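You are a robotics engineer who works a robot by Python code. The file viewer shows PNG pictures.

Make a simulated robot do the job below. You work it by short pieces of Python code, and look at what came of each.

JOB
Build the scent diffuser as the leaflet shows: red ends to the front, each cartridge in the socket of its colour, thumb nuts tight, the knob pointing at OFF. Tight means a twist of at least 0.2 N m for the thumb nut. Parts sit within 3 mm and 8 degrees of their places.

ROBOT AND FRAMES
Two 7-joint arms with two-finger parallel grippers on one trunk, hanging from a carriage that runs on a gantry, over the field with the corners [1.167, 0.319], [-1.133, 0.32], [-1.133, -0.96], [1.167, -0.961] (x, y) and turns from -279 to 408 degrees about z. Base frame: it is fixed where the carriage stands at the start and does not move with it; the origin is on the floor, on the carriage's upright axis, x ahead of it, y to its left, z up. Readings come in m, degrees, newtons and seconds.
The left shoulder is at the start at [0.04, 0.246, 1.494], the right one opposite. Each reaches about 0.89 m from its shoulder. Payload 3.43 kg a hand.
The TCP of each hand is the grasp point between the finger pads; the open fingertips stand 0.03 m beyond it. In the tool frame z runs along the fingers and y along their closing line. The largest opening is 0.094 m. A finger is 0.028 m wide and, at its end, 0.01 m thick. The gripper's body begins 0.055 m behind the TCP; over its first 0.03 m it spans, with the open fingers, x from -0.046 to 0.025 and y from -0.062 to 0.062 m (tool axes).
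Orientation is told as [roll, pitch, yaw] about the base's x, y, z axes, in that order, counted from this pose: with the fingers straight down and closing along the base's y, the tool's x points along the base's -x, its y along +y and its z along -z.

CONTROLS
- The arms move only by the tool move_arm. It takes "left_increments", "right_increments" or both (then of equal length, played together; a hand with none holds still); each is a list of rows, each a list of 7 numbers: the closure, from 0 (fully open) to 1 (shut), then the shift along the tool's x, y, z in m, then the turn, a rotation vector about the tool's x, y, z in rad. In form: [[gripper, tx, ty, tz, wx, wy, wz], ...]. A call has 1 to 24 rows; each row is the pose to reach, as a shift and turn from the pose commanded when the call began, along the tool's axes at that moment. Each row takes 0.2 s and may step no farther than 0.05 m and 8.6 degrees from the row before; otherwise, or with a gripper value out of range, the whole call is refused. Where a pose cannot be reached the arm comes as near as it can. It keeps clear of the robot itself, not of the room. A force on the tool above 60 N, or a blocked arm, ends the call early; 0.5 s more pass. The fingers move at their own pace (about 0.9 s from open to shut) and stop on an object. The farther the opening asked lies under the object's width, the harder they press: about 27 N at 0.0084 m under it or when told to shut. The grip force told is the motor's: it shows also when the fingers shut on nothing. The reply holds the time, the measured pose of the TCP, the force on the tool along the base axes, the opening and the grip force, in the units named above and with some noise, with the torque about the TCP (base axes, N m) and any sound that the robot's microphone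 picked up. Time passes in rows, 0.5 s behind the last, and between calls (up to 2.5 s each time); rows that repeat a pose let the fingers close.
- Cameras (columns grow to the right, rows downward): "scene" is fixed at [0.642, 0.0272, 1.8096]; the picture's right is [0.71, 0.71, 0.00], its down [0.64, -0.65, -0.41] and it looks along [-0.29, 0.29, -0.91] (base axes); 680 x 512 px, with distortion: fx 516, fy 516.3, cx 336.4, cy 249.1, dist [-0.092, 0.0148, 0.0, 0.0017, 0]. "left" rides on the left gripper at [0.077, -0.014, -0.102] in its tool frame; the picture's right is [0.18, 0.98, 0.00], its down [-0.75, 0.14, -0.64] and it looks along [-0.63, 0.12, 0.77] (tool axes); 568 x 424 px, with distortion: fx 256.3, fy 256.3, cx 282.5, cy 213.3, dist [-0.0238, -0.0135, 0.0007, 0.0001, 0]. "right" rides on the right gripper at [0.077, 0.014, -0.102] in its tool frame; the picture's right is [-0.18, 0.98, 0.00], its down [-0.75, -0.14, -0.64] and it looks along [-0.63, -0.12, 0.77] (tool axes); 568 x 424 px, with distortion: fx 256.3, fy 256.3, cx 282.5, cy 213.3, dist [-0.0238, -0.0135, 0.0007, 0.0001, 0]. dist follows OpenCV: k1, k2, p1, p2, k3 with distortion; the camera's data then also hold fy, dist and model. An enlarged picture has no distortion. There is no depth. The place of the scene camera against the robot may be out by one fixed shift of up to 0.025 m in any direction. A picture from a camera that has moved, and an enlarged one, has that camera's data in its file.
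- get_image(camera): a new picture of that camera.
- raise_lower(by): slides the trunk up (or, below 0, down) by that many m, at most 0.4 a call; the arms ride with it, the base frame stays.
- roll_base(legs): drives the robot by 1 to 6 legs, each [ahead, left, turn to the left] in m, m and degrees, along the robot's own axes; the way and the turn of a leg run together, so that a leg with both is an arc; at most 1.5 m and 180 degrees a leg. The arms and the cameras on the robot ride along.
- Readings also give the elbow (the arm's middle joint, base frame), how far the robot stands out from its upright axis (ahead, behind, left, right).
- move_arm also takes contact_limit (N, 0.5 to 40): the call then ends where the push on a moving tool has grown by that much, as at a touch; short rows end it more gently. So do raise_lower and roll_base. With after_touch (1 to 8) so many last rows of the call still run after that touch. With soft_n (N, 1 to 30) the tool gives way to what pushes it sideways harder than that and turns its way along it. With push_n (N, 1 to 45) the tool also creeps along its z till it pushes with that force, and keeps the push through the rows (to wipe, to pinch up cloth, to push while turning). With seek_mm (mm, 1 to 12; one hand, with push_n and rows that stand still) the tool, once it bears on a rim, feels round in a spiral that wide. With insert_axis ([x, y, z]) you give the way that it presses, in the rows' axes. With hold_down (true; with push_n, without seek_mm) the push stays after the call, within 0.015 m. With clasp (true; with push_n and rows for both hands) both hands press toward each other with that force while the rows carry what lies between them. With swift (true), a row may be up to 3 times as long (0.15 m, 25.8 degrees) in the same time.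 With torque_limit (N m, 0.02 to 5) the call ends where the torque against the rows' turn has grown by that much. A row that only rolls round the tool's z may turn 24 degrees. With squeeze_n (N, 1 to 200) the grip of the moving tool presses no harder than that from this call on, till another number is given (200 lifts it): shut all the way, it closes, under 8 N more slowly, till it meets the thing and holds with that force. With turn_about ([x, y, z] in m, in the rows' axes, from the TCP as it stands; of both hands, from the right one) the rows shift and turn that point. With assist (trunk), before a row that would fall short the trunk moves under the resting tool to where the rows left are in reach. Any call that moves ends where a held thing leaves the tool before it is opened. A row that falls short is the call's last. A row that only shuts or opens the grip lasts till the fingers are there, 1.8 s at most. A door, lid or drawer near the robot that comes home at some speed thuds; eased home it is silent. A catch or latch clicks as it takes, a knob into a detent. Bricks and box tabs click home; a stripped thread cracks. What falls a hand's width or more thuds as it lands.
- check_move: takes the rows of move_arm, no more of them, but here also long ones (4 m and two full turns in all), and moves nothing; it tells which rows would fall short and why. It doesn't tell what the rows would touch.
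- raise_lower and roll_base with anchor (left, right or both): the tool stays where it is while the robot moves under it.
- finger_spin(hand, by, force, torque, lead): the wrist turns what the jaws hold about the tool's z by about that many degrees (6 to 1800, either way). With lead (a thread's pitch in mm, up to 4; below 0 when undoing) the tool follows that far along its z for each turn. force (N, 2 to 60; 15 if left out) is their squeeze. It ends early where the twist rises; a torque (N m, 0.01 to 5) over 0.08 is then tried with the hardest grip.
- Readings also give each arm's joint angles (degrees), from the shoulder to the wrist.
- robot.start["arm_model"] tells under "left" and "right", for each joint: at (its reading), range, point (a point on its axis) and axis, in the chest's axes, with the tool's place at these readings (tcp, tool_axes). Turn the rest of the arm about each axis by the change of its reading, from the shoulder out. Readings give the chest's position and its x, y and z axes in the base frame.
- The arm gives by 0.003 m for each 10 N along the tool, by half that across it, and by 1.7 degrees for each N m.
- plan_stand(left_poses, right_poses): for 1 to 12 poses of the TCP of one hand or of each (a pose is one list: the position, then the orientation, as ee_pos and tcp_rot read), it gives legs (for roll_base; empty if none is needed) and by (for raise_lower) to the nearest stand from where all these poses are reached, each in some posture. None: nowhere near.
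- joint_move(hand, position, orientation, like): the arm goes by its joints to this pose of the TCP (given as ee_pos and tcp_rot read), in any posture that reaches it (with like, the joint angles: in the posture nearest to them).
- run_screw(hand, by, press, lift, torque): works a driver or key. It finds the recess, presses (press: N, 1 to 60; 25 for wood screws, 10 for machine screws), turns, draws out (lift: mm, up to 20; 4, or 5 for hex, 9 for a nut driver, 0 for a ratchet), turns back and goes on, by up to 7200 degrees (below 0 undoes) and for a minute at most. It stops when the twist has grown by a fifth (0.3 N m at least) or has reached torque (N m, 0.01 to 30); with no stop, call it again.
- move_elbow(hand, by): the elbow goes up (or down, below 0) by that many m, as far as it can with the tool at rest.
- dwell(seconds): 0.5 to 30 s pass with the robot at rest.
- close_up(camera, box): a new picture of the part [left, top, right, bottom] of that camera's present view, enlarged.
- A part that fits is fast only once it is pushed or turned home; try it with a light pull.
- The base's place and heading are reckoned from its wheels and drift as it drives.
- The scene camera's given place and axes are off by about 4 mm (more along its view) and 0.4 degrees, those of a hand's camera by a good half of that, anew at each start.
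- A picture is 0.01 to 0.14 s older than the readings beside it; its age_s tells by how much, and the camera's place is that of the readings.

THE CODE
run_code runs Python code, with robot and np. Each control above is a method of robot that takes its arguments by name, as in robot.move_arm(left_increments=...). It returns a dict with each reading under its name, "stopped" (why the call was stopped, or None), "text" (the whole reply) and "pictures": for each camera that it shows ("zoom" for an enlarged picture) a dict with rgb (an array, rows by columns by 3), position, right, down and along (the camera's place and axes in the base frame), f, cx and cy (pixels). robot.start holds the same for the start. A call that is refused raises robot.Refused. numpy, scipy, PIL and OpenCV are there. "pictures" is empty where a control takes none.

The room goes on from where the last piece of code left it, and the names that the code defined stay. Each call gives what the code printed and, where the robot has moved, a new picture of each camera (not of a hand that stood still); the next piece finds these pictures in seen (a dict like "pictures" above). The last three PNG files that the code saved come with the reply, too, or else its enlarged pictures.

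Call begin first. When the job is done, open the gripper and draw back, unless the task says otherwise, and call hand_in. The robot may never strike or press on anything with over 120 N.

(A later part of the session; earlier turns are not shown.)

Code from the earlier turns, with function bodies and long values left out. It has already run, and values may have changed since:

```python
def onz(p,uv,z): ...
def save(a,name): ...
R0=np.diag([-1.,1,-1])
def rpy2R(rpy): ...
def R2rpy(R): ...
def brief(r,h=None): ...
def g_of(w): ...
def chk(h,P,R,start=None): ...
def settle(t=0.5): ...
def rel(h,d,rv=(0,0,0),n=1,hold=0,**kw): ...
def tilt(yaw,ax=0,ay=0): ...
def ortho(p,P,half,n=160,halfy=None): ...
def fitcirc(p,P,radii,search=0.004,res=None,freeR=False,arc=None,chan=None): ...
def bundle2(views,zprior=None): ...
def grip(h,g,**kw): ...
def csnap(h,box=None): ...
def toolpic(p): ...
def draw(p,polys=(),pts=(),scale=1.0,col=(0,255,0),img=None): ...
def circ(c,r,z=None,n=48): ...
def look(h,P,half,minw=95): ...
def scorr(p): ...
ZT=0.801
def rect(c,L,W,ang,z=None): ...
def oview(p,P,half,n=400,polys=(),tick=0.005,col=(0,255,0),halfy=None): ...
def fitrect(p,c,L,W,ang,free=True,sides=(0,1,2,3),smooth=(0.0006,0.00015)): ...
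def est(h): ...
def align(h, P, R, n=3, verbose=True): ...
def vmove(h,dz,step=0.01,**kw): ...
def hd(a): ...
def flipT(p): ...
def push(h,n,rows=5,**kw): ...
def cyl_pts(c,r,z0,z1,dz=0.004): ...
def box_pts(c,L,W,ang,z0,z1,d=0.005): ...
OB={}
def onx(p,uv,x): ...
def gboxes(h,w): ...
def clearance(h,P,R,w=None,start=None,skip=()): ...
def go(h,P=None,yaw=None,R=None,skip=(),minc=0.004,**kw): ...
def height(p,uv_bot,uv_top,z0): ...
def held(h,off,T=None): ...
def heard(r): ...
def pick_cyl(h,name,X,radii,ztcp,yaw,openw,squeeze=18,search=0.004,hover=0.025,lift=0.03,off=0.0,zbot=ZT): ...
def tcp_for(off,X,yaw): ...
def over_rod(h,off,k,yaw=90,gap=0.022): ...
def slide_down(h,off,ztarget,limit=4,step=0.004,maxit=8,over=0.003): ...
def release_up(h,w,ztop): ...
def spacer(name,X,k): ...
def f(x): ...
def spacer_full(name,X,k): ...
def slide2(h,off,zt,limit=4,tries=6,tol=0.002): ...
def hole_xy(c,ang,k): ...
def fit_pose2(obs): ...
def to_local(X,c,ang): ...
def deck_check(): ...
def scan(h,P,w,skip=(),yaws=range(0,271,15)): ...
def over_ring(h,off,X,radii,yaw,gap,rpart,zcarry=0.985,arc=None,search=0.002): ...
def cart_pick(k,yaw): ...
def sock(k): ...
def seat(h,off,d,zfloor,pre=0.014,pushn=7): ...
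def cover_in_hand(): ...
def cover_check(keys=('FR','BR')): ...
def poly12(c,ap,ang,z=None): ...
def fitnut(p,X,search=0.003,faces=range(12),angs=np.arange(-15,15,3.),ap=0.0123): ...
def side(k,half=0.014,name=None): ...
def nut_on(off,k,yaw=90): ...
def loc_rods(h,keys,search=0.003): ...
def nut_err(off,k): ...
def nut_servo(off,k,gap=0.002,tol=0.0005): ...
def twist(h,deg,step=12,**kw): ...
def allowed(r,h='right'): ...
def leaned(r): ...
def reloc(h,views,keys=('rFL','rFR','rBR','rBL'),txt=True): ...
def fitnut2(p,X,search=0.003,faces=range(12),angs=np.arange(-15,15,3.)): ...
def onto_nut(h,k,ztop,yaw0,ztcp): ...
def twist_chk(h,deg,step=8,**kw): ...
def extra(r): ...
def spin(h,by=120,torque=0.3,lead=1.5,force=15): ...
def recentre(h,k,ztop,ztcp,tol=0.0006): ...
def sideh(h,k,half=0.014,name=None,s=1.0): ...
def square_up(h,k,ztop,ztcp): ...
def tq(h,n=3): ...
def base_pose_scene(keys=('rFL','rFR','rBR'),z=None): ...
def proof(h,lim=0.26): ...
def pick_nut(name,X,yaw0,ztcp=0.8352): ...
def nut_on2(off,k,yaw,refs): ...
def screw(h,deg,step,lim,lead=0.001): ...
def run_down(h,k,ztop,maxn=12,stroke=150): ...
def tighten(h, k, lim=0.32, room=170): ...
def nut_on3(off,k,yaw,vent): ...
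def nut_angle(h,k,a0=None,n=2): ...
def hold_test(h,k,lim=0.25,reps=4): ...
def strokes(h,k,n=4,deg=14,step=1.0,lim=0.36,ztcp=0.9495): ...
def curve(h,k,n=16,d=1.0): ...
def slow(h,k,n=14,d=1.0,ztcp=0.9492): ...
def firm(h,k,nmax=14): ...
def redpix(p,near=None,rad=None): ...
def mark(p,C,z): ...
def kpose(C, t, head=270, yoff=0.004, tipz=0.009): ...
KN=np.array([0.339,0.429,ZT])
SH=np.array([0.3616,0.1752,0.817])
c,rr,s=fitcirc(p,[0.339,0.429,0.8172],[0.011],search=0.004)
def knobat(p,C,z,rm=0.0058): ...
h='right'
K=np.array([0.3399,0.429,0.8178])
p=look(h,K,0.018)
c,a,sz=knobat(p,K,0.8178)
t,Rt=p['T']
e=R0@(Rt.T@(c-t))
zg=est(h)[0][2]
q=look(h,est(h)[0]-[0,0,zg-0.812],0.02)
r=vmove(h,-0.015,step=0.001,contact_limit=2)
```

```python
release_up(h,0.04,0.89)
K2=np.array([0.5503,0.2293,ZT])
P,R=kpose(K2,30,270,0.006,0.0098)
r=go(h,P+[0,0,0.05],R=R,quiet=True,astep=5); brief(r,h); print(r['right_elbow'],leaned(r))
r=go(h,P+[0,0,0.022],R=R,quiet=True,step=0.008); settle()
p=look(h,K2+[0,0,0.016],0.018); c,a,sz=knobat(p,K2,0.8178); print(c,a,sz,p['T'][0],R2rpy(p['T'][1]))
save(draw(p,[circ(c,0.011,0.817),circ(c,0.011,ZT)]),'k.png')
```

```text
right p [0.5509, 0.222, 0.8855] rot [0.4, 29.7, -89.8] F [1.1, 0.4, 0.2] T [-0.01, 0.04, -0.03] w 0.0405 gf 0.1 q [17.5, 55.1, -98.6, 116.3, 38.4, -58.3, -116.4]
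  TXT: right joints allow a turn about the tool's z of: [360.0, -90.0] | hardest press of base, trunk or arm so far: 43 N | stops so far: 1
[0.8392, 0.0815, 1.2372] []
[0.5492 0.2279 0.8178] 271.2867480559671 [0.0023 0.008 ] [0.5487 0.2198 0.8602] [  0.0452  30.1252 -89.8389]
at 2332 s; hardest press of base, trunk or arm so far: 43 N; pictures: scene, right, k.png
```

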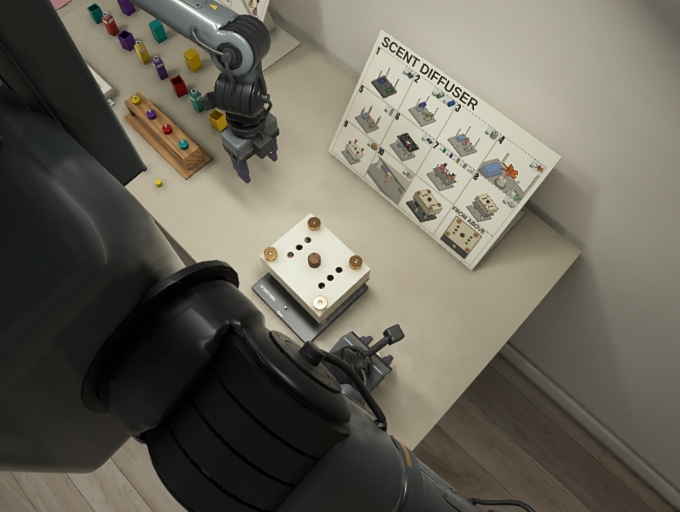

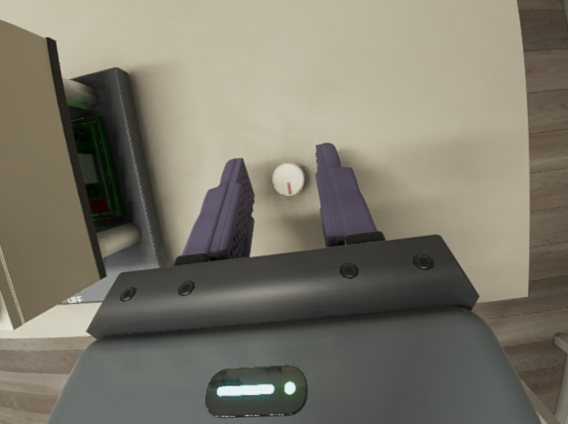

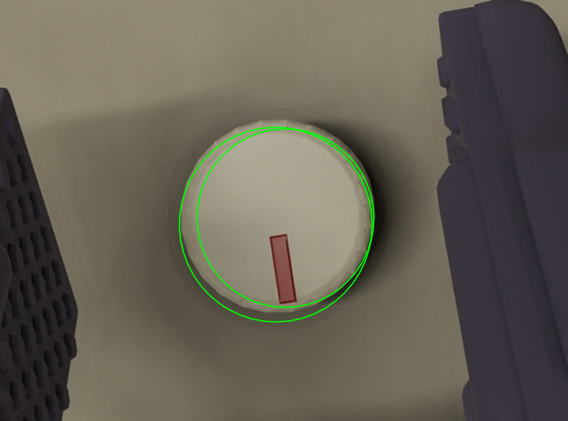

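```python
def redpix(p,near=None,rad=None):
    im=p['rgb'].astype(float); s=im.sum(2)+20; x=(im[...,0]-im[...,1])/s; m=(x>0.07)
    v,u=np.nonzero(m); uv=np.c_[u,v].astype(float)
    if near is not None: uv=uv[np.linalg.norm(uv-near,axis=1)<rad]
    return uv
c,a,sz=knobat(p,K2,0.8178); c2,rr,s=fitcirc(p,c-[0,0,0.0012],[0.011],search=0.002); print(c,a,sz,c2,s)
K2=np.array([c[0],c[1],ZT]); P,R=kpose(K2,30,270,0.006,0.0098); t,Rt=p['T']
r=rel(h,P-t,n=7,hold=1,contact_limit=3); brief(r,h); assert not r['stopped']
for i in range(5):
    p=look(h,K2+[0,0,0.016],0.018); c,a,sz=knobat(p,K2,0.8178); t,Rt=p['T']; P,R=kpose([c[0],c[1],ZT],30,270,0.006,0.0098); d=P-t; print(c,round(a,1),sz,t,(d*1000).round(1),R2rpy(Rt))
    if abs(d[0])<0.0008 and abs(d[1])<0.0015 and abs(d[2])<0.001: break
    rel(h,d*0.7,hold=1)
kp0=p
save(draw(p,[circ(c,0.011,0.8165),circ(c,0.011,ZT)]),'k.png')
```

```text
[0.5497 0.2288 0.8178] 268.21563032713425 [0.0032 0.0079] [0.5495 0.2289 0.8166] 3.7603289328711487
right p [0.5503, 0.22, 0.8382] rot [0.0, 30.1, -89.9] F [0.7, -0.1, 0.4] T [0.02, 0.0, 0.0] w 0.0405 gf 0.1 q [15.6, 50.5, -98.0, 106.1, 35.6, -53.2, -111.8]
  TXT: right joints allow a turn about the tool's z of: [350.0, -100.0] | hardest press of base, trunk or arm so far: 43 N | stops so far: 1
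[0.5508 0.2278 0.8178] 270.1 [0.0021 0.0079] [0.5499 0.2194 0.837 ] [ 0.9 -0.6 -0.2] [  0.0309  30.0608 -89.8825]
[0.5512 0.2278 0.8178] 269.9 [0.002  0.0078] [0.5504 0.219  0.8359] [ 0.8 -0.2  0.9] [  0.0269  30.0245 -89.8773]
[0.5518 0.2288 0.8178] 269.7 [0.0021 0.0078] [0.5521 0.2194 0.836 ] [-0.2  0.4  0.8] [ -0.0103  30.0437 -89.9129]
at 2335 s; hardest press of base, trunk or arm so far: 43 N; pictures: scene, right, k.png
```

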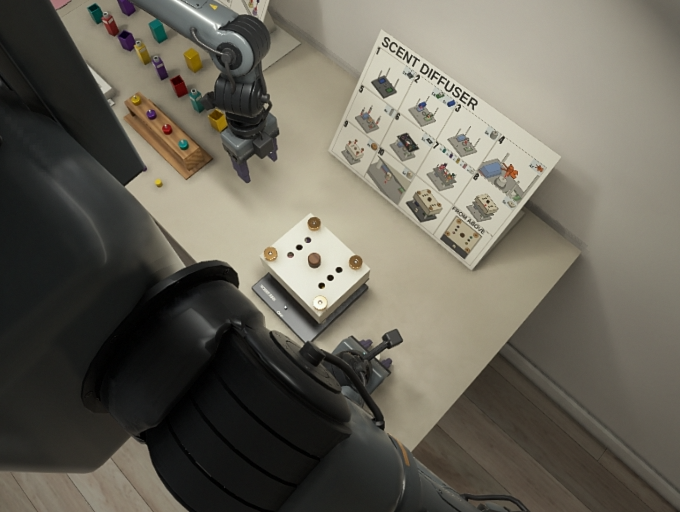

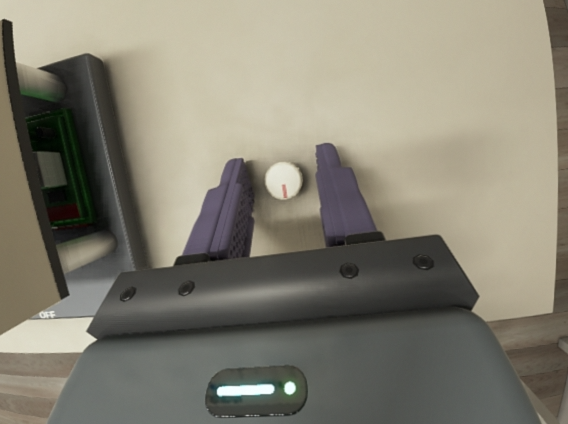

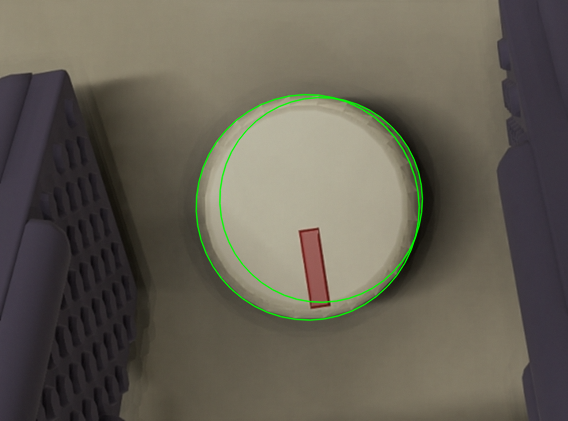

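```python
r=grip(h,1.0,squeeze_n=12); r=grip(h,1.0,squeeze_n=200); print(r['right_gripper_width'],r['right_gripper_force'],r['right_force'])
p=look(h,K2+[0,0,0.016],0.018); c,a,sz=knobat(p,c,0.8178); t,Rt=p['T']; print(c,a,sz,t,R2rpy(Rt))
KTOP=Rt.T@(c-t); KAX=Rt.T@np.array([0,0,1.0]); KMK=Rt.T@hd(a); print('top in tool',KTOP,KAX,KMK)
def kn_now(T=None):
    t,Rt=T or est(h); top=t+Rt@KTOP; ax=Rt@KAX; m=Rt@KMK
    return top,top-0.0168*ax,ax,np.degrees(np.arctan2(m[1],m[0]))%360
im1=draw(p,[circ(c,0.011,0.8165)])
r=vmove(h,0.035,step=0.006); brief(r,h); settle()
top=kn_now()[0]; p=look(h,top,0.018); top,bot,ax,ma=kn_now(p['T']); c,a,sz=knobat(p,top,top[2]); print('after lift',((c-top)*1000).round(2),a,ma,ax)
save(np.hstack([im1,draw(p,[circ(top,0.011,top[2]-0.0013)])]),'k.png')
```

```text
0.021 26.2 [0.7, -1.1, -0.7]
[0.5517 0.2288 0.8178] 271.7437012621834 [0.0026 0.008 ] [0.552  0.2193 0.836 ] [ -0.0223  30.0384 -89.9209]
top in tool [-0.0009 -0.0003  0.0205] [ 0.5006 -0.0003 -0.8657] [-0.8653  0.0289 -0.5004]
right p [0.5521, 0.2195, 0.8719] rot [0.0, 30.1, -89.9] F [0.5, 0.0, -0.5] T [0.01, 0.0, -0.03] w 0.021 gf 25.7 q [16.5, 54.0, -98.4, 113.5, 38.5, -56.3, -115.6]
  TXT: right joints allow a turn about the tool's z of: [360.0, -90.0] | hardest press of base, trunk or arm so far: 43 N | stops so far: 1
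after lift [0.02 0.02 0.  ] 271.5060001048337 271.75777752439143 [-0.0003 -0.0007  1.    ]
at 2340 s; hardest press of base, trunk or arm so far: 43 N; pictures: scene, right, k.png
```

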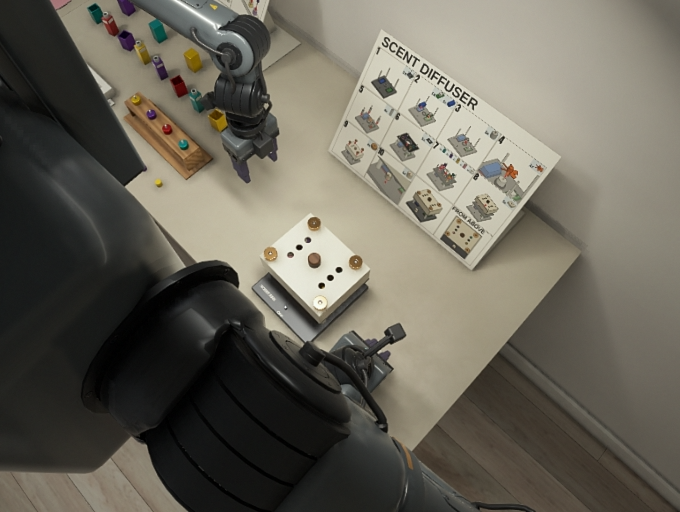

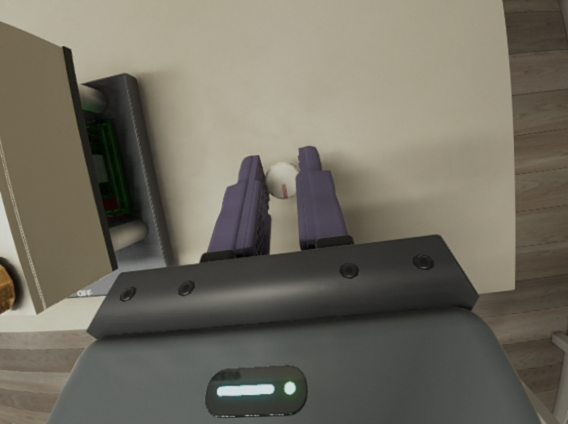

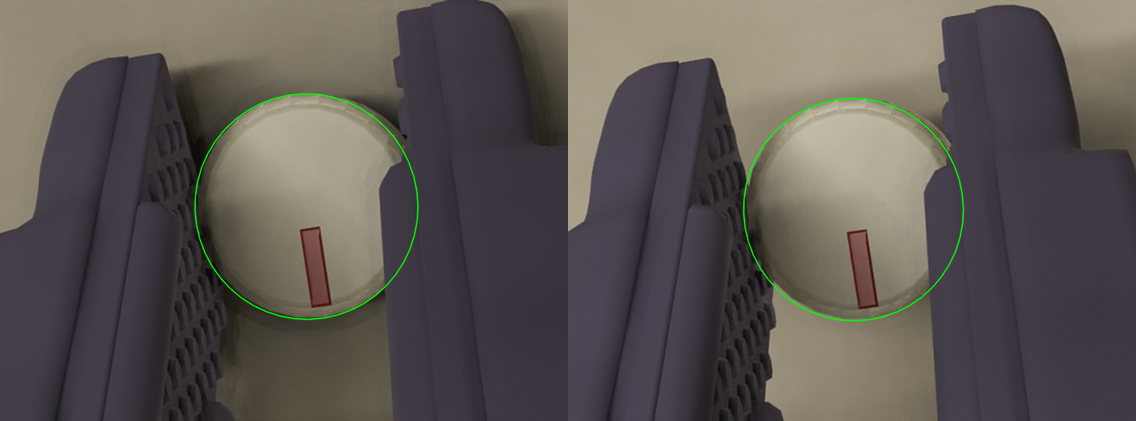

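```python
Rl=tilt(0,0,-45)
r=go('left',[0.17,0.19,0.90],R=Rl,g=0.0,quiet=True,step=0.02,astep=5); brief(r,'left')
r=go('left',[0.21,0.185,0.865],R=Rl,quiet=True,step=0.015); brief(r,'left')
def tcp_knob(B,R): return np.array(B)+0.0168*(R@KAX)-R@KTOP
Rk=tilt(268.2,0,30)
r=go(h,tcp_knob([0.55,0.152,0.845],Rk),R=Rk,quiet=True,step=0.015)
r=go(h,tcp_knob([0.3616,0.152,0.845],Rk),R=Rk,quiet=True,step=0.015); brief(r,h); print(leaned(r),r['right_elbow']); settle()
p=look(h,SH+[0,-0.008,0.01],0.028); print(kn_now(p['T']))
c,rr,s=fitcirc(p,[SH[0],SH[1],0.827],[0.0017],search=0.003); print('shaft',c,s)
save(draw(p,[circ(c,0.0017),circ(c,0.003,0.817)]),'k.png')
q=look('left',SH+[0,-0.01,0.015],0.03); save(draw(q,[circ(c,0.0017),circ(c,0.003,0.817)])[::-1,::-1].copy(),'side.png')
```

```text
left p [0.1676, 0.1901, 0.8994] rot [0.4, -44.9, -0.2] F [0.4, 0.4, 0.8] T [0.01, -0.02, 0.0] w 0.0941 gf 0.0 q [46.4, 59.6, -111.8, 107.3, -12.2, 4.8, 24.4]
  TXT: left joints allow a turn about the tool's z of: [200.0, -150.0] | hardest press of base, trunk or arm so far: 43 N | stops so far: 1
left p [0.2097, 0.1849, 0.8648] rot [-0.1, -45.3, 0.0] F [-0.1, 0.5, 0.2] T [0.0, 0.02, 0.0] w 0.0941 gf 0.1 q [41.7, 51.3, -110.9, 101.4, -9.3, 2.5, 25.0]
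  TXT: left joints allow a turn about the tool's z of: [210.0, -160.0] | hardest press of base, trunk or arm so far: 43 N | stops so far: 1
right p [0.3611, 0.1414, 0.8816] rot [-0.2, 30.0, -91.9] F [0.0, -0.3, 1.0] T [-0.03, 0.0, -0.02] w 0.021 gf 26.3 q [-12.2, 14.5, -80.0, 100.7, 78.7, -49.7, -172.4]
  TXT: right joints allow a turn about the tool's z of: [210.0, 0.0] | hardest press of base, trunk or arm so far: 43 N | stops so far: 1
[] [0.6439, -0.055, 1.1176]
(array([0.3612, 0.1505, 0.8638]), array([0.3611, 0.1505, 0.847 ]), array([0.0018, 0.0028, 1.    ]), np.float64(269.86197796673105))
shaft [0.361  0.1741 0.827 ] 5.074996627706731
at 2349 s; hardest press of base, trunk or arm so far: 43 N; pictures: scene, right, left, k.png, side.png
```

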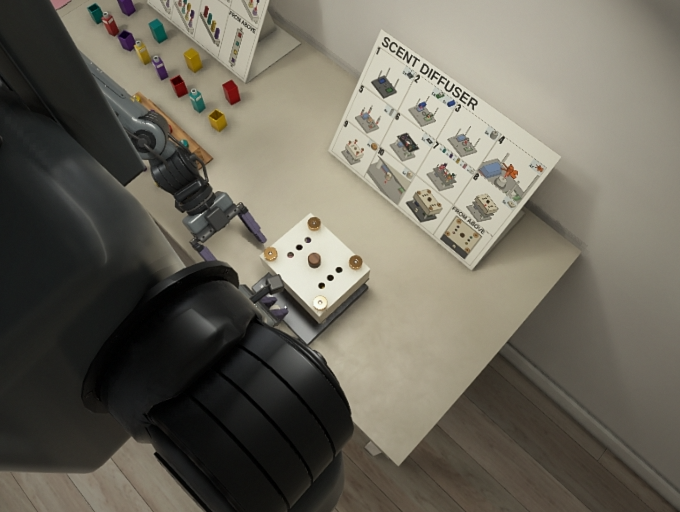

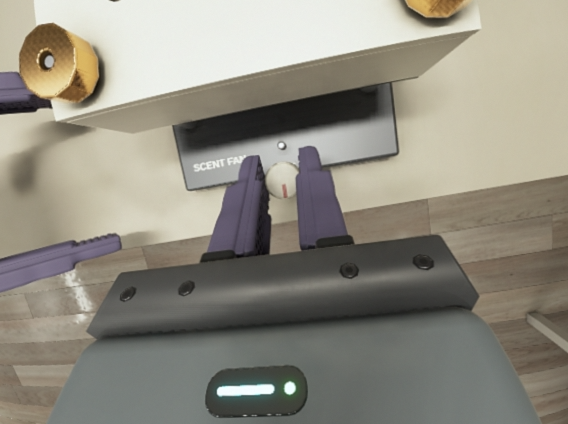

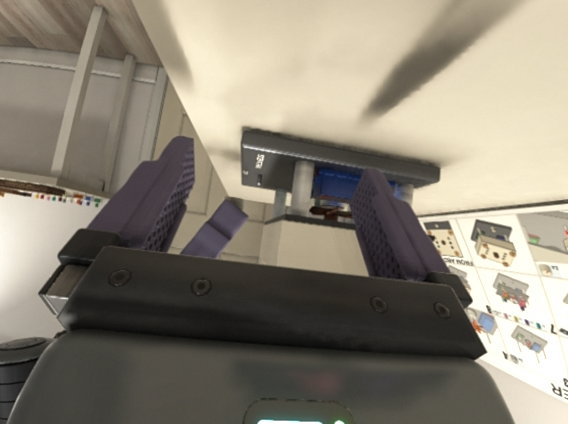

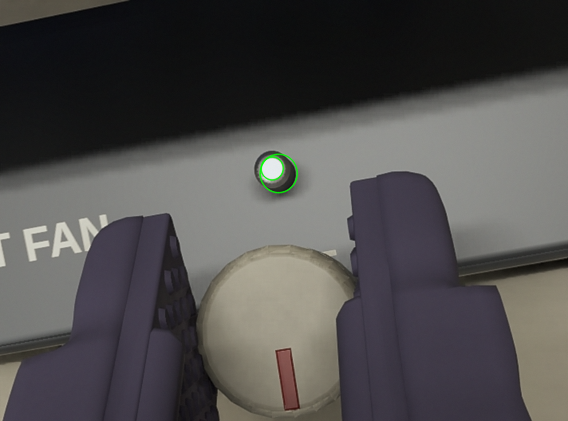

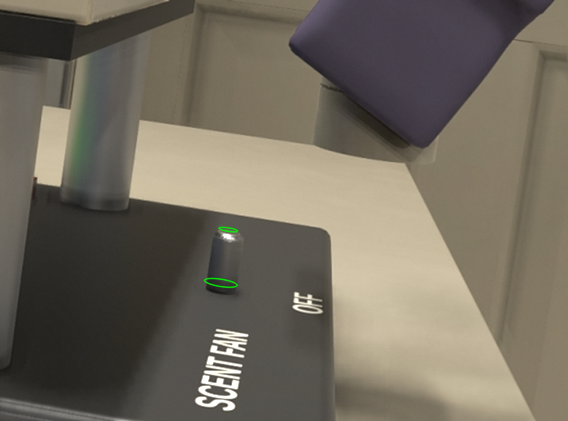

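```python
f=csnap(h); A=onz(f,(189,190),0.817); B=onz(f,(397,152.5),0.817); print(A,B,np.degrees(np.arctan2(*(B-A)[1::-1])))
# come down first, still in front of the shaft, and measure it relative to the hand
r=go(h,tcp_knob([0.3612,0.159,0.832],Rk),R=Rk,quiet=True,step=0.006,contact_limit=3); settle(); brief(r,h)
cs=[]
for i in range(3):
    p=look(h,SH+[0,-0.008,0.01],0.028); top,bot,ax,ma=kn_now(p['T']); c,rr,s=fitcirc(p,[SH[0],SH[1],0.8265],[0.0017],search=0.003); cs.append(c-bot); print('shaft',c,round(s,2),'knob bottom',bot,'d',((c-bot)*1000).round(1),ax,ma)
save(draw(p,[circ(c,0.0017),circ(top,0.011,top[2]-0.0013)]),'k.png')
q=look('left',SH+[0,-0.005,0.012],0.024); save(draw(q,[circ(c,0.0017),circ(bot,0.011)])[::-1,::-1].copy(),'side.png')
```

```text
[0.2811 0.1557 0.817 ] [0.4409 0.1537 0.817 ] -0.7216873499276709
right p [0.3609, 0.1499, 0.8668] rot [-0.2, 29.9, -91.8] F [0.0, 0.0, -0.7] T [0.0, -0.01, 0.02] w 0.021 gf 25.8 q [-11.4, 14.7, -78.9, 98.0, 74.0, -50.2, -167.9]
  TXT: right joints allow a turn about the tool's z of: [190.0, -10.0] | hardest press of base, trunk or arm so far: 43 N | stops so far: 1
shaft [0.3603 0.1742 0.8265] 5.37 knob bottom [0.3607 0.1594 0.8323] d [-0.4 14.8 -5.8] [-0.0037 -0.005   1.    ] 269.94567381146555
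shaft [0.3603 0.1742 0.8265] 5.33 knob bottom [0.3607 0.1594 0.8323] d [-0.4 14.8 -5.8] [-0.0037 -0.005   1.    ] 269.94567381146555
shaft [0.3603 0.1742 0.8265] 5.11 knob bottom [0.3607 0.1594 0.8323] d [-0.4 14.8 -5.8] [-0.0037 -0.005   1.    ] 269.94567381146555
at 2350 s; hardest press of base, trunk or arm so far: 43 N; pictures: scene, right, k.png, side.png
```

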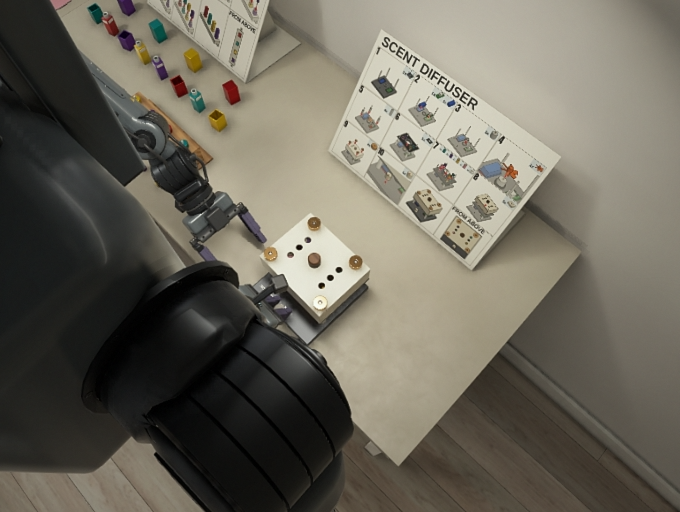

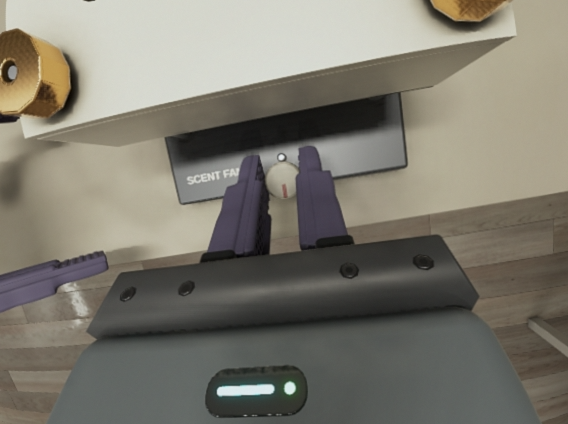

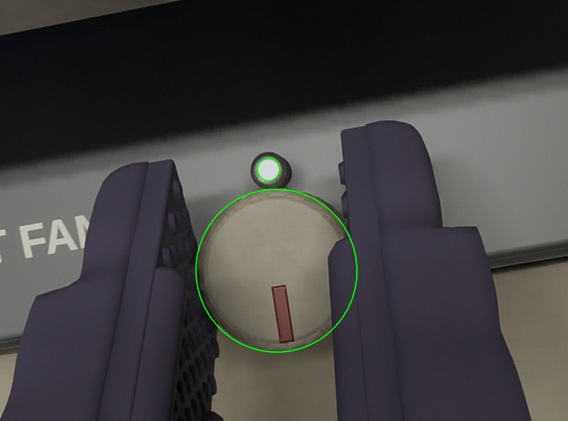

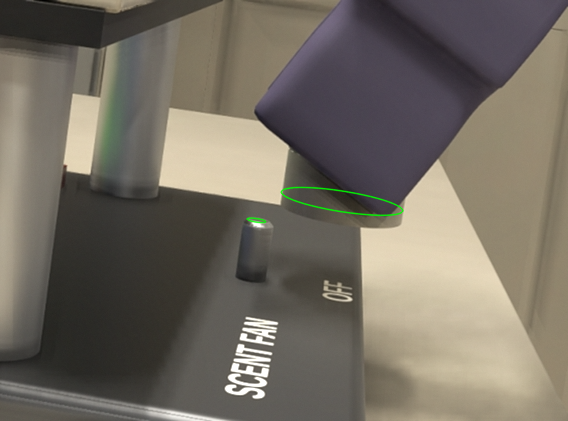

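```python
import cv2
TX=np.array([0.308,0.1625,0.817])
def textview():
    p=look(h,TX,0.024); return p,ortho(p,TX,0.02,400)
p0,o0=textview(); SHm=c.copy(); T0=p0['T']; print(kn_now(T0)[1]-bot)
def where():
    p,o=textview(); g=lambda a:a.astype(np.float32).mean(2)
    tpl=g(o0)[130:270,60:340]; m=cv2.matchTemplate(g(o),tpl,cv2.TM_CCOEFF_NORMED); _,s,_,(u,v)=cv2.minMaxLoc(m)
    sh=np.array([(u-60)*0.0001,-(v-130)*0.0001,0]); top,bot,ax,ma=kn_now(p['T']); d=SHm+sh-bot
    print('match',round(s,2),'shift',(sh*1000).round(1),'shaft - knob',(d*1000).round(1),'mark',round(ma,1),'ax',ax.round(3)); return d,o
r=rel(h,[-0.0004,0.0148,0],n=5,hold=2,contact_limit=2); brief(r,h)
for i in range(5):
    d,o=where()
    if np.hypot(d[0],d[1])<0.0005: break
    rel(h,[d[0]*0.8,d[1]*0.8,0],hold=2)
save(np.hstack([o0,o]).astype(np.uint8),'k.png')
top,bot,ax,ma=kn_now(); q=look('left',SH+[0,0,0.012],0.02); save(draw(q,[circ(SHm,0.0017),circ(bot,0.011)])[::-1,::-1].copy(),'side.png')
```

```text
[0. 0. 0.]
right p [0.36, 0.1654, 0.8659] rot [0.2, 30.4, -91.6] F [0.1, 0.1, -0.8] T [0.02, 0.01, 0.0] w 0.021 gf 26.5 q [-10.2, 14.3, -77.9, 97.5, 73.2, -51.1, -168.1]
  TXT: right joints allow a turn about the tool's z of: [170.0, -220.0] | hardest press of base, trunk or arm so far: 43 N | stops so far: 1
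match 0.59 shift [-6.   0.6  0. ] shaft - knob [-5.8  0.1 -5. ] mark 269.9 ax [-0.004 -0.005  1.   ]
match 0.47 shift [-4.6 -0.3  0. ] shaft - knob [-0.1  0.1 -6.1] mark 270.0 ax [-0.004 -0.005  1.   ]
at 2352 s; hardest press of base, trunk or arm so far: 43 N; pictures: scene, right, k.png, side.png
```

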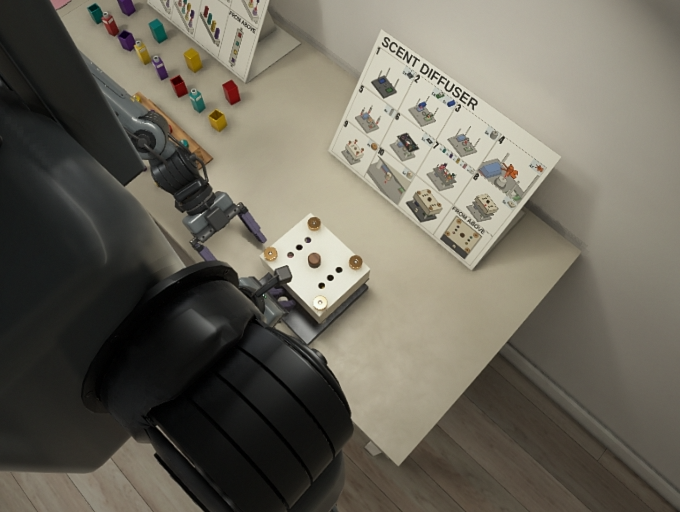

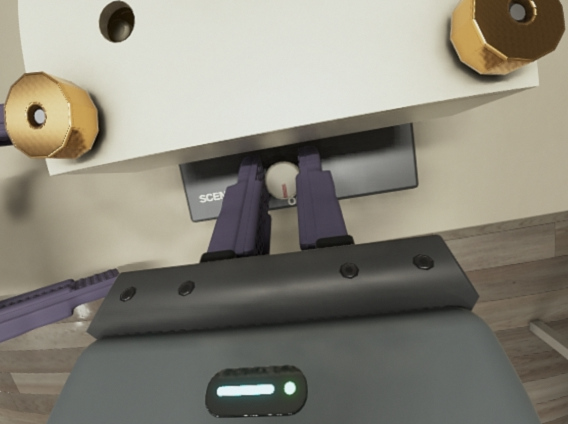

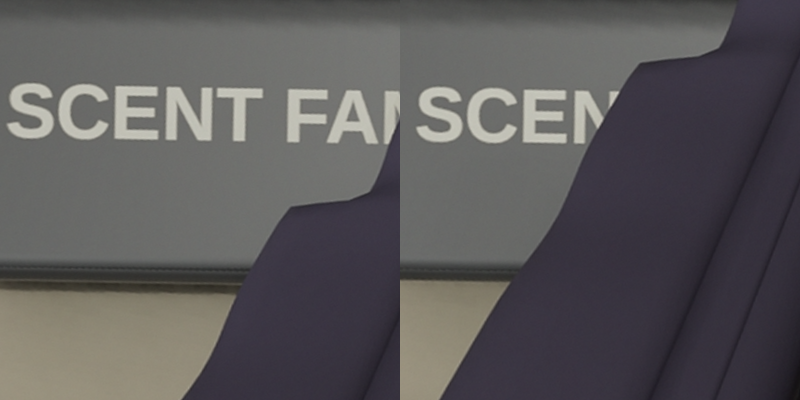

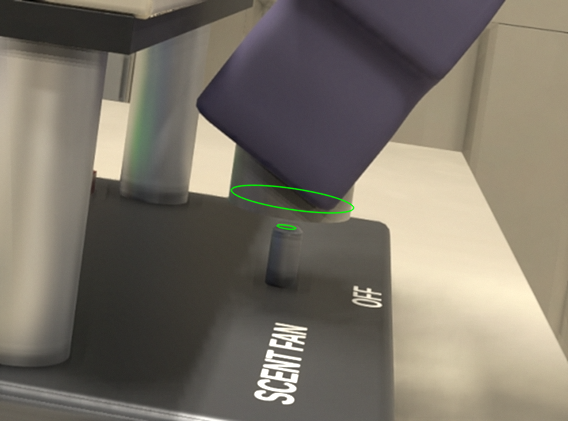

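```python
def where():
    p,o=textview(); g=lambda a:a.astype(np.float32).mean(2)
    tpl=g(o0)[78:148,30:158]; m=cv2.matchTemplate(g(o),tpl,cv2.TM_CCOEFF_NORMED); _,s,_,(u,v)=cv2.minMaxLoc(m)
    sh=np.array([(u-30)*0.0001,-(v-78)*0.0001,0]); top,bot,ax,ma=kn_now(p['T']); d=SHm+sh-bot
    print('match',round(s,2),'shift',(sh*1000).round(1),'shaft - knob',(d*1000).round(1),'mark',round(ma,1),'ax',ax.round(3)); assert s>0.85; return d,o
for i in range(7):
    d,o=where()
    if np.hypot(d[0],d[1])<0.0005: break
    rel(h,[d[0]*0.8,d[1]*0.8,0],n=2,hold=2,contact_limit=2)
top,bot,ax,ma=kn_now(); p=look(h,SH+[0,-0.006,0.01],0.024); save(draw(p,[circ(SHm,0.003),circ(top,0.011,top[2]-0.0013)]),'k.png')
q=look('left',SH+[0,0,0.012],0.02); save(draw(q,[circ(SHm,0.0017),circ(bot,0.011)])[::-1,::-1].copy(),'side.png')
```

```text
match 0.99 shift [ 0.9 -0.4  0. ] shaft - knob [ 5.4 -0.  -6.1] mark 270.0 ax [-0.004 -0.005  1.   ]
match 1.0 shift [1.2 0.4 0. ] shaft - knob [ 0.9 -0.2 -5.7] mark 269.9 ax [-0.004 -0.005  1.   ]
match 0.99 shift [ 1.1 -0.1  0. ] shaft - knob [ 0.2  0.6 -6.1] mark 270.0 ax [-0.003 -0.006  1.   ]
match 1.0 shift [ 1.  -0.2  0. ] shaft - knob [ 0.3 -0.2 -5.6] mark 270.0 ax [-0.004 -0.005  1.   ]
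at 2355 s; hardest press of base, trunk or arm so far: 43 N; pictures: scene, right, k.png, side.png
```

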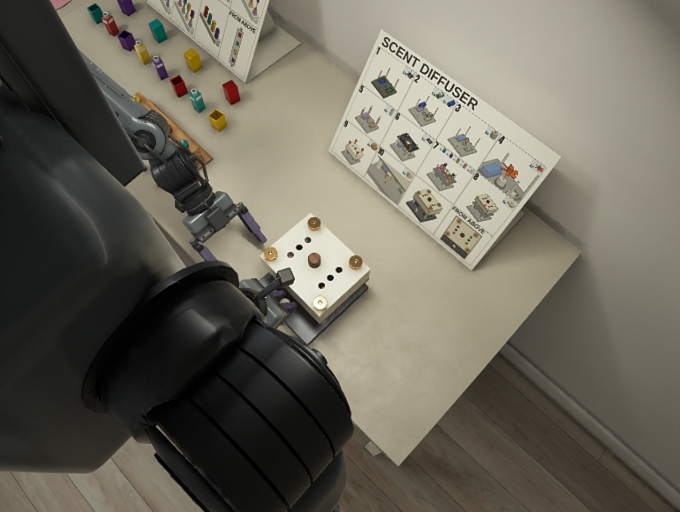

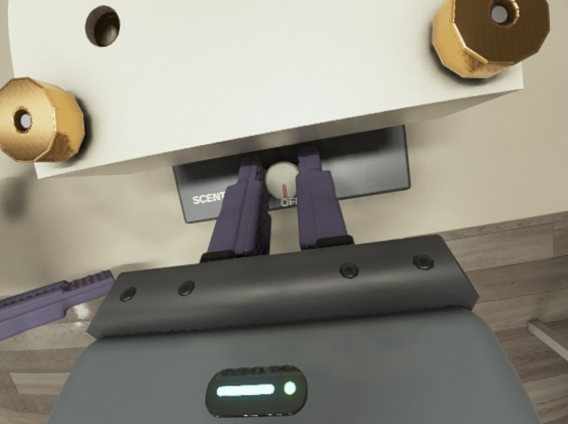

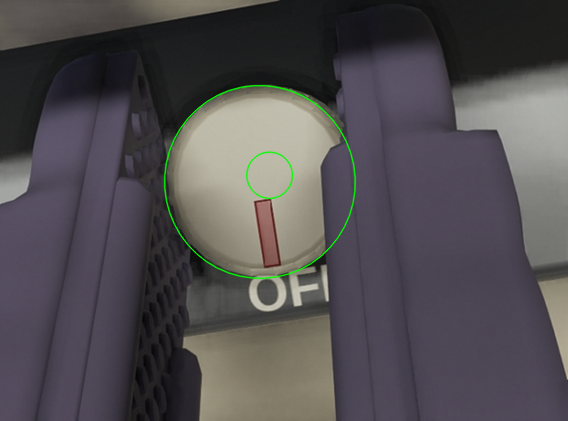

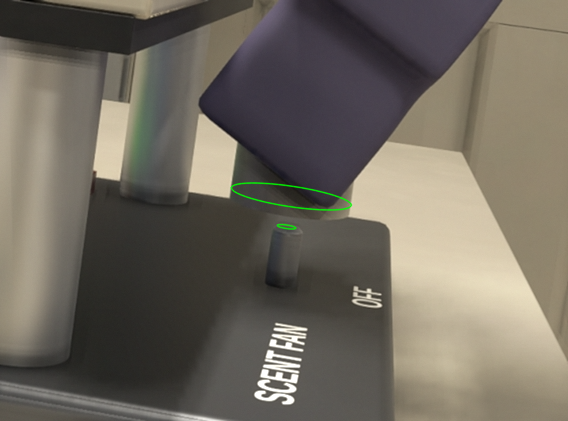

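```python
def sideK(name='side.png'):
    top,bot,ax,ma=kn_now(); q=look('left',SH+[0,0,0.010],0.02); save(draw(q,[circ(bot,0.011)])[::-1,::-1].copy(),name)
r=vmove(h,-0.017,step=0.001,contact_limit=4); brief(r,h); print(kn_now())
sideK()
```

```text
right p [0.3613, 0.1654, 0.8527] rot [0.0, 30.3, -91.8] F [0.4, 0.2, 1.8] T [-0.04, 0.06, -0.01] w 0.021 gf 25.5 q [-10.3, 14.4, -77.2, 95.0, 69.5, -50.2, -164.1]
STOPPED: stopped in row 16 (right hand): the force on the tool changed by as much as was asked; the commanded pose now lies on the row's line, as far along as the tool got
  TXT: right joints allow a turn about the tool's z of: [160.0, -220.0] | heard: snap | hardest press of base, trunk or arm so far: 43 N | stops so far: 1 | stopped in row 16 (right hand): the force on the tool changed by as much as was asked; the commanded pose now lies on the row's line, as far along as the tool got
(array([0.361 , 0.1745, 0.8349]), array([0.361 , 0.1746, 0.8181]), array([-0.0012, -0.0041,  1.    ]), np.float64(269.89349472439557))
at 2359 s; hardest press of base, trunk or arm so far: 43 N; pictures: scene, right, side.png
```

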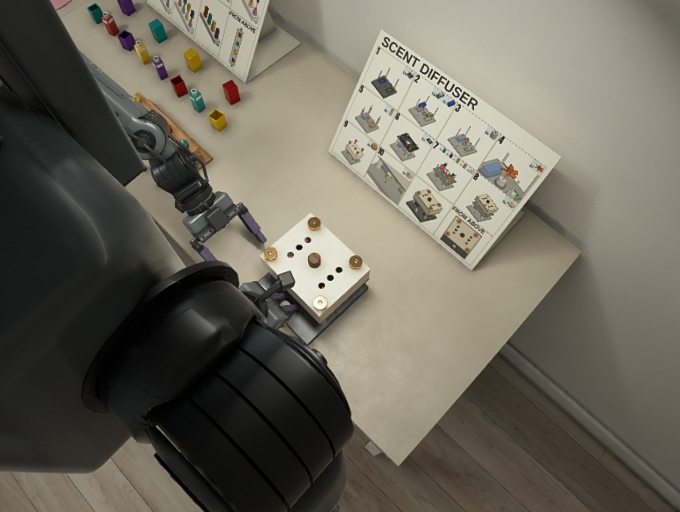

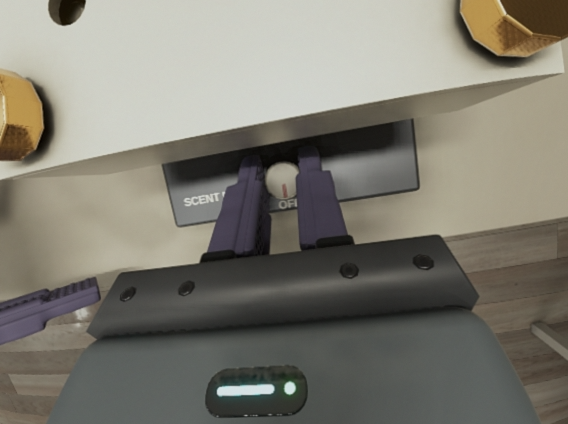

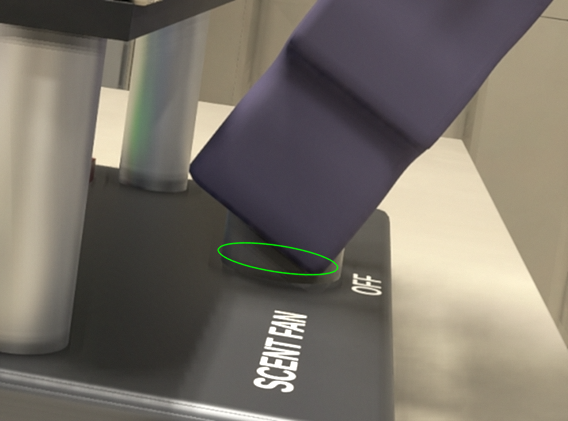

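```python
z0=kn_now()[1][2]
r=vmove(h,-0.004,step=0.0005,contact_limit=6); print('press',r['right_force'],r['stopped'] is not None,heard(r),round(kn_now()[1][2]-z0,4))
F=settle(0.5)['right_force']; print(F)
for i in range(8):
    r=vmove(h,0.0007,step=0.0007); F=r['right_force']; print('pull',F,round(kn_now()[1][2]-z0,4),heard(r))
    if F[2]<-3.5: break
for i in range(4):
    F=settle(0.5)['right_force']
    if F[2]>-1.2: break
    vmove(h,-0.0005,step=0.0005)
print(F,kn_now())
r=grip(h,g_of(0.036)); brief(r,h)
sideK()
```

```text
press [1.3, -0.1, 0.8] True [] 0.0
[0.6, 0.1, 0.2]
pull [-0.4, 0.1, -3.3] -0.0 []
pull [-1.0, 0.0, -0.1] 0.0032 ['heard: pop']
pull [-0.5, -0.4, 0.4] 0.0032 []
pull [-0.4, -0.8, 0.1] 0.0033 []
pull [-0.1, -1.6, 0.3] 0.0049 []
pull [-0.8, 0.0, -0.3] 0.0048 []
pull [-0.8, 0.5, 0.2] 0.0063 []
pull [-1.0, -0.8, -0.2] 0.0077 []
[0.2, 0.9, -0.2] (array([0.3613, 0.1742, 0.8426]), array([0.3614, 0.1743, 0.8258]), array([-0.0037, -0.0052,  1.    ]), np.float64(269.906863635425))
right p [0.3607, 0.1647, 0.8608] rot [0.2, 30.4, -91.7] F [-0.4, 0.8, -0.1] T [-0.01, -0.01, 0.02] w 0.036 gf 0.1 q [-10.3, 14.4, -77.5, 96.2, 71.2, -50.6, -166.0]
  TXT: right joints allow a turn about the tool's z of: [170.0, -220.0] | hardest press of base, trunk or arm so far: 43 N | stops so far: 1
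at 2367 s; hardest press of base, trunk or arm so far: 43 N; pictures: scene, right, side.png
```

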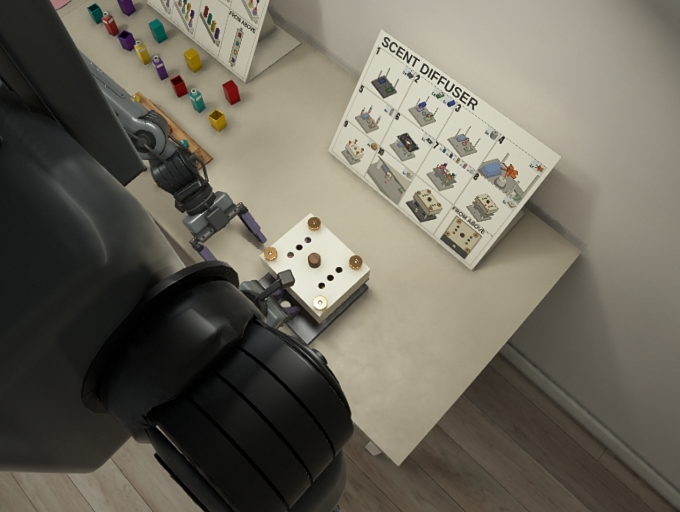

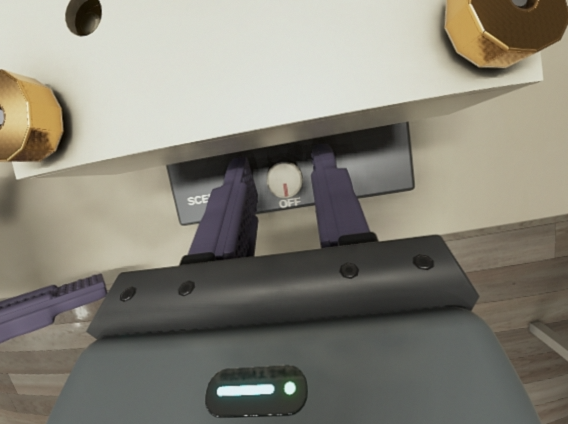

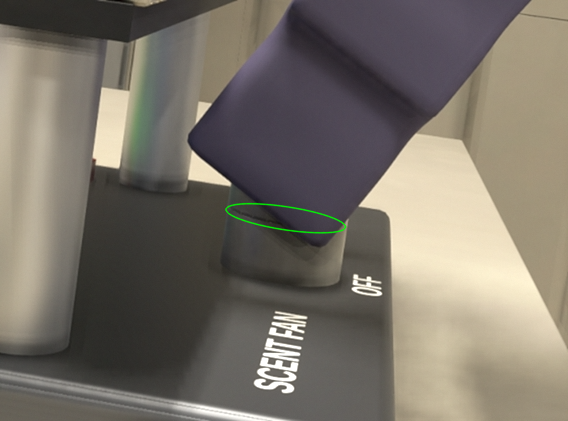

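```python
print(heard(r),heard(settle()))
p=look(h,SH+[0,0,0.016],0.018); c,a,sz=knobat(p,[0.361,0.1745,0.8349],0.8349); t,Rt=p['T']; print(c,a,sz,t)
P=c-Rt@KTOP+[0,0,0.0005]; r=rel(h,P-t,n=4,hold=2,contact_limit=3); brief(r,h)
for i in range(5):
    p=look(h,SH+[0,0,0.016],0.018); c,a,sz=knobat(p,c,0.8349); t,Rt=p['T']; d=c-Rt@KTOP+[0,0,0.0005]-t; print(c,round(a,1),(d*1000).round(1))
    if abs(d[0])<0.0005 and abs(d[1])<0.001 and abs(d[2])<0.001: break
    rel(h,d*0.7,hold=2)
save(p['rgb'],'k.png'); sideK()
```

```text
[] []
[0.3616 0.1742 0.8349] 267.08595941524845 [0.002  0.0079] [0.3613 0.1646 0.8607]
right p [0.3609, 0.1657, 0.8517] rot [0.2, 30.4, -91.7] F [-0.9, -0.7, 0.6] T [0.03, -0.01, 0.0] w 0.036 gf 0.0 q [-10.3, 14.3, -77.2, 94.8, 69.4, -50.2, -164.1]
  TXT: right joints allow a turn about the tool's z of: [160.0, -220.0] | hardest press of base, trunk or arm so far: 43 N | stops so far: 1
[0.3619 0.1749 0.8349] 267.7 [1.4 0.1 1.2]
[0.3608 0.174  0.8349] 267.8 [-0.6 -0.1  0.9]
[0.3619 0.1742 0.8349] 267.8 [-0.4 -0.   0.1]
at 2371 s; hardest press of base, trunk or arm so far: 43 N; pictures: scene, right, k.png, side.png
```

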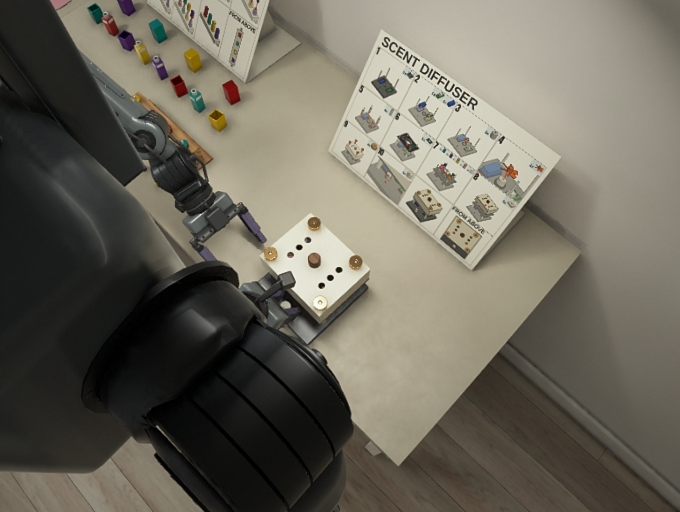

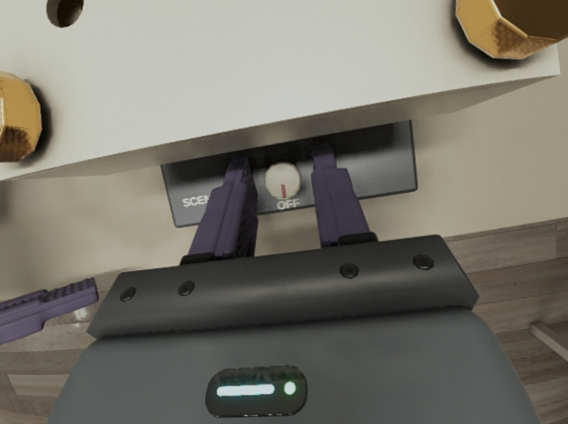

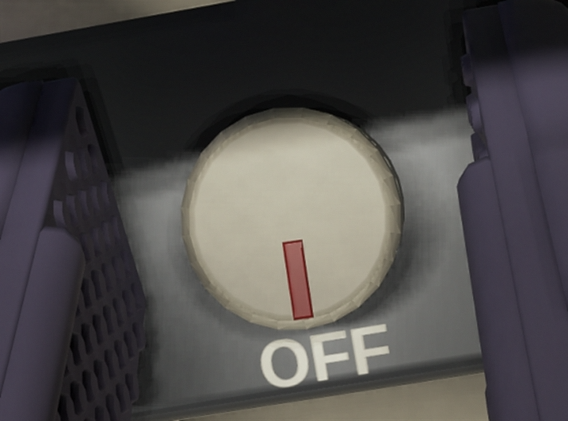

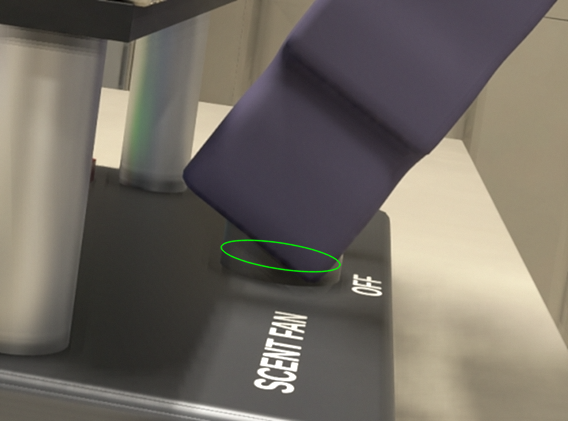

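```python
r=grip(h,1.0,squeeze_n=12); print(r['right_gripper_width'],r['right_force'],heard(r)); hs=heard(r)
if not hs:
    r=grip(h,1.0,squeeze_n=200); print(r['right_gripper_width'],r['right_force'],heard(r)); hs=heard(r)
z0=est(h)[0][2]
if not hs:
    r=vmove(h,-0.004,step=0.0005,contact_limit=5); print('press',r['right_force'],r['stopped'] is not None,heard(r),round(est(h)[0][2]-z0,4)); hs=heard(r)
r=settle(0.5); print(r['right_force'],heard(r))
p=look(h,SH+[0,0,0.016],0.018); print(knobat(p,c,0.8349)); save(p['rgb'],'k.png'); sideK()
```

```text
0.0216 [-0.4, 0.5, 1.1] ['heard: snap']
[-1.0, -0.2, 1.5] []
(array([0.361 , 0.1742, 0.8349]), np.float64(267.5513237955382), array([0.002 , 0.0078]))
at 2373 s; hardest press of base, trunk or arm so far: 43 N; pictures: scene, right, k.png, side.png
```

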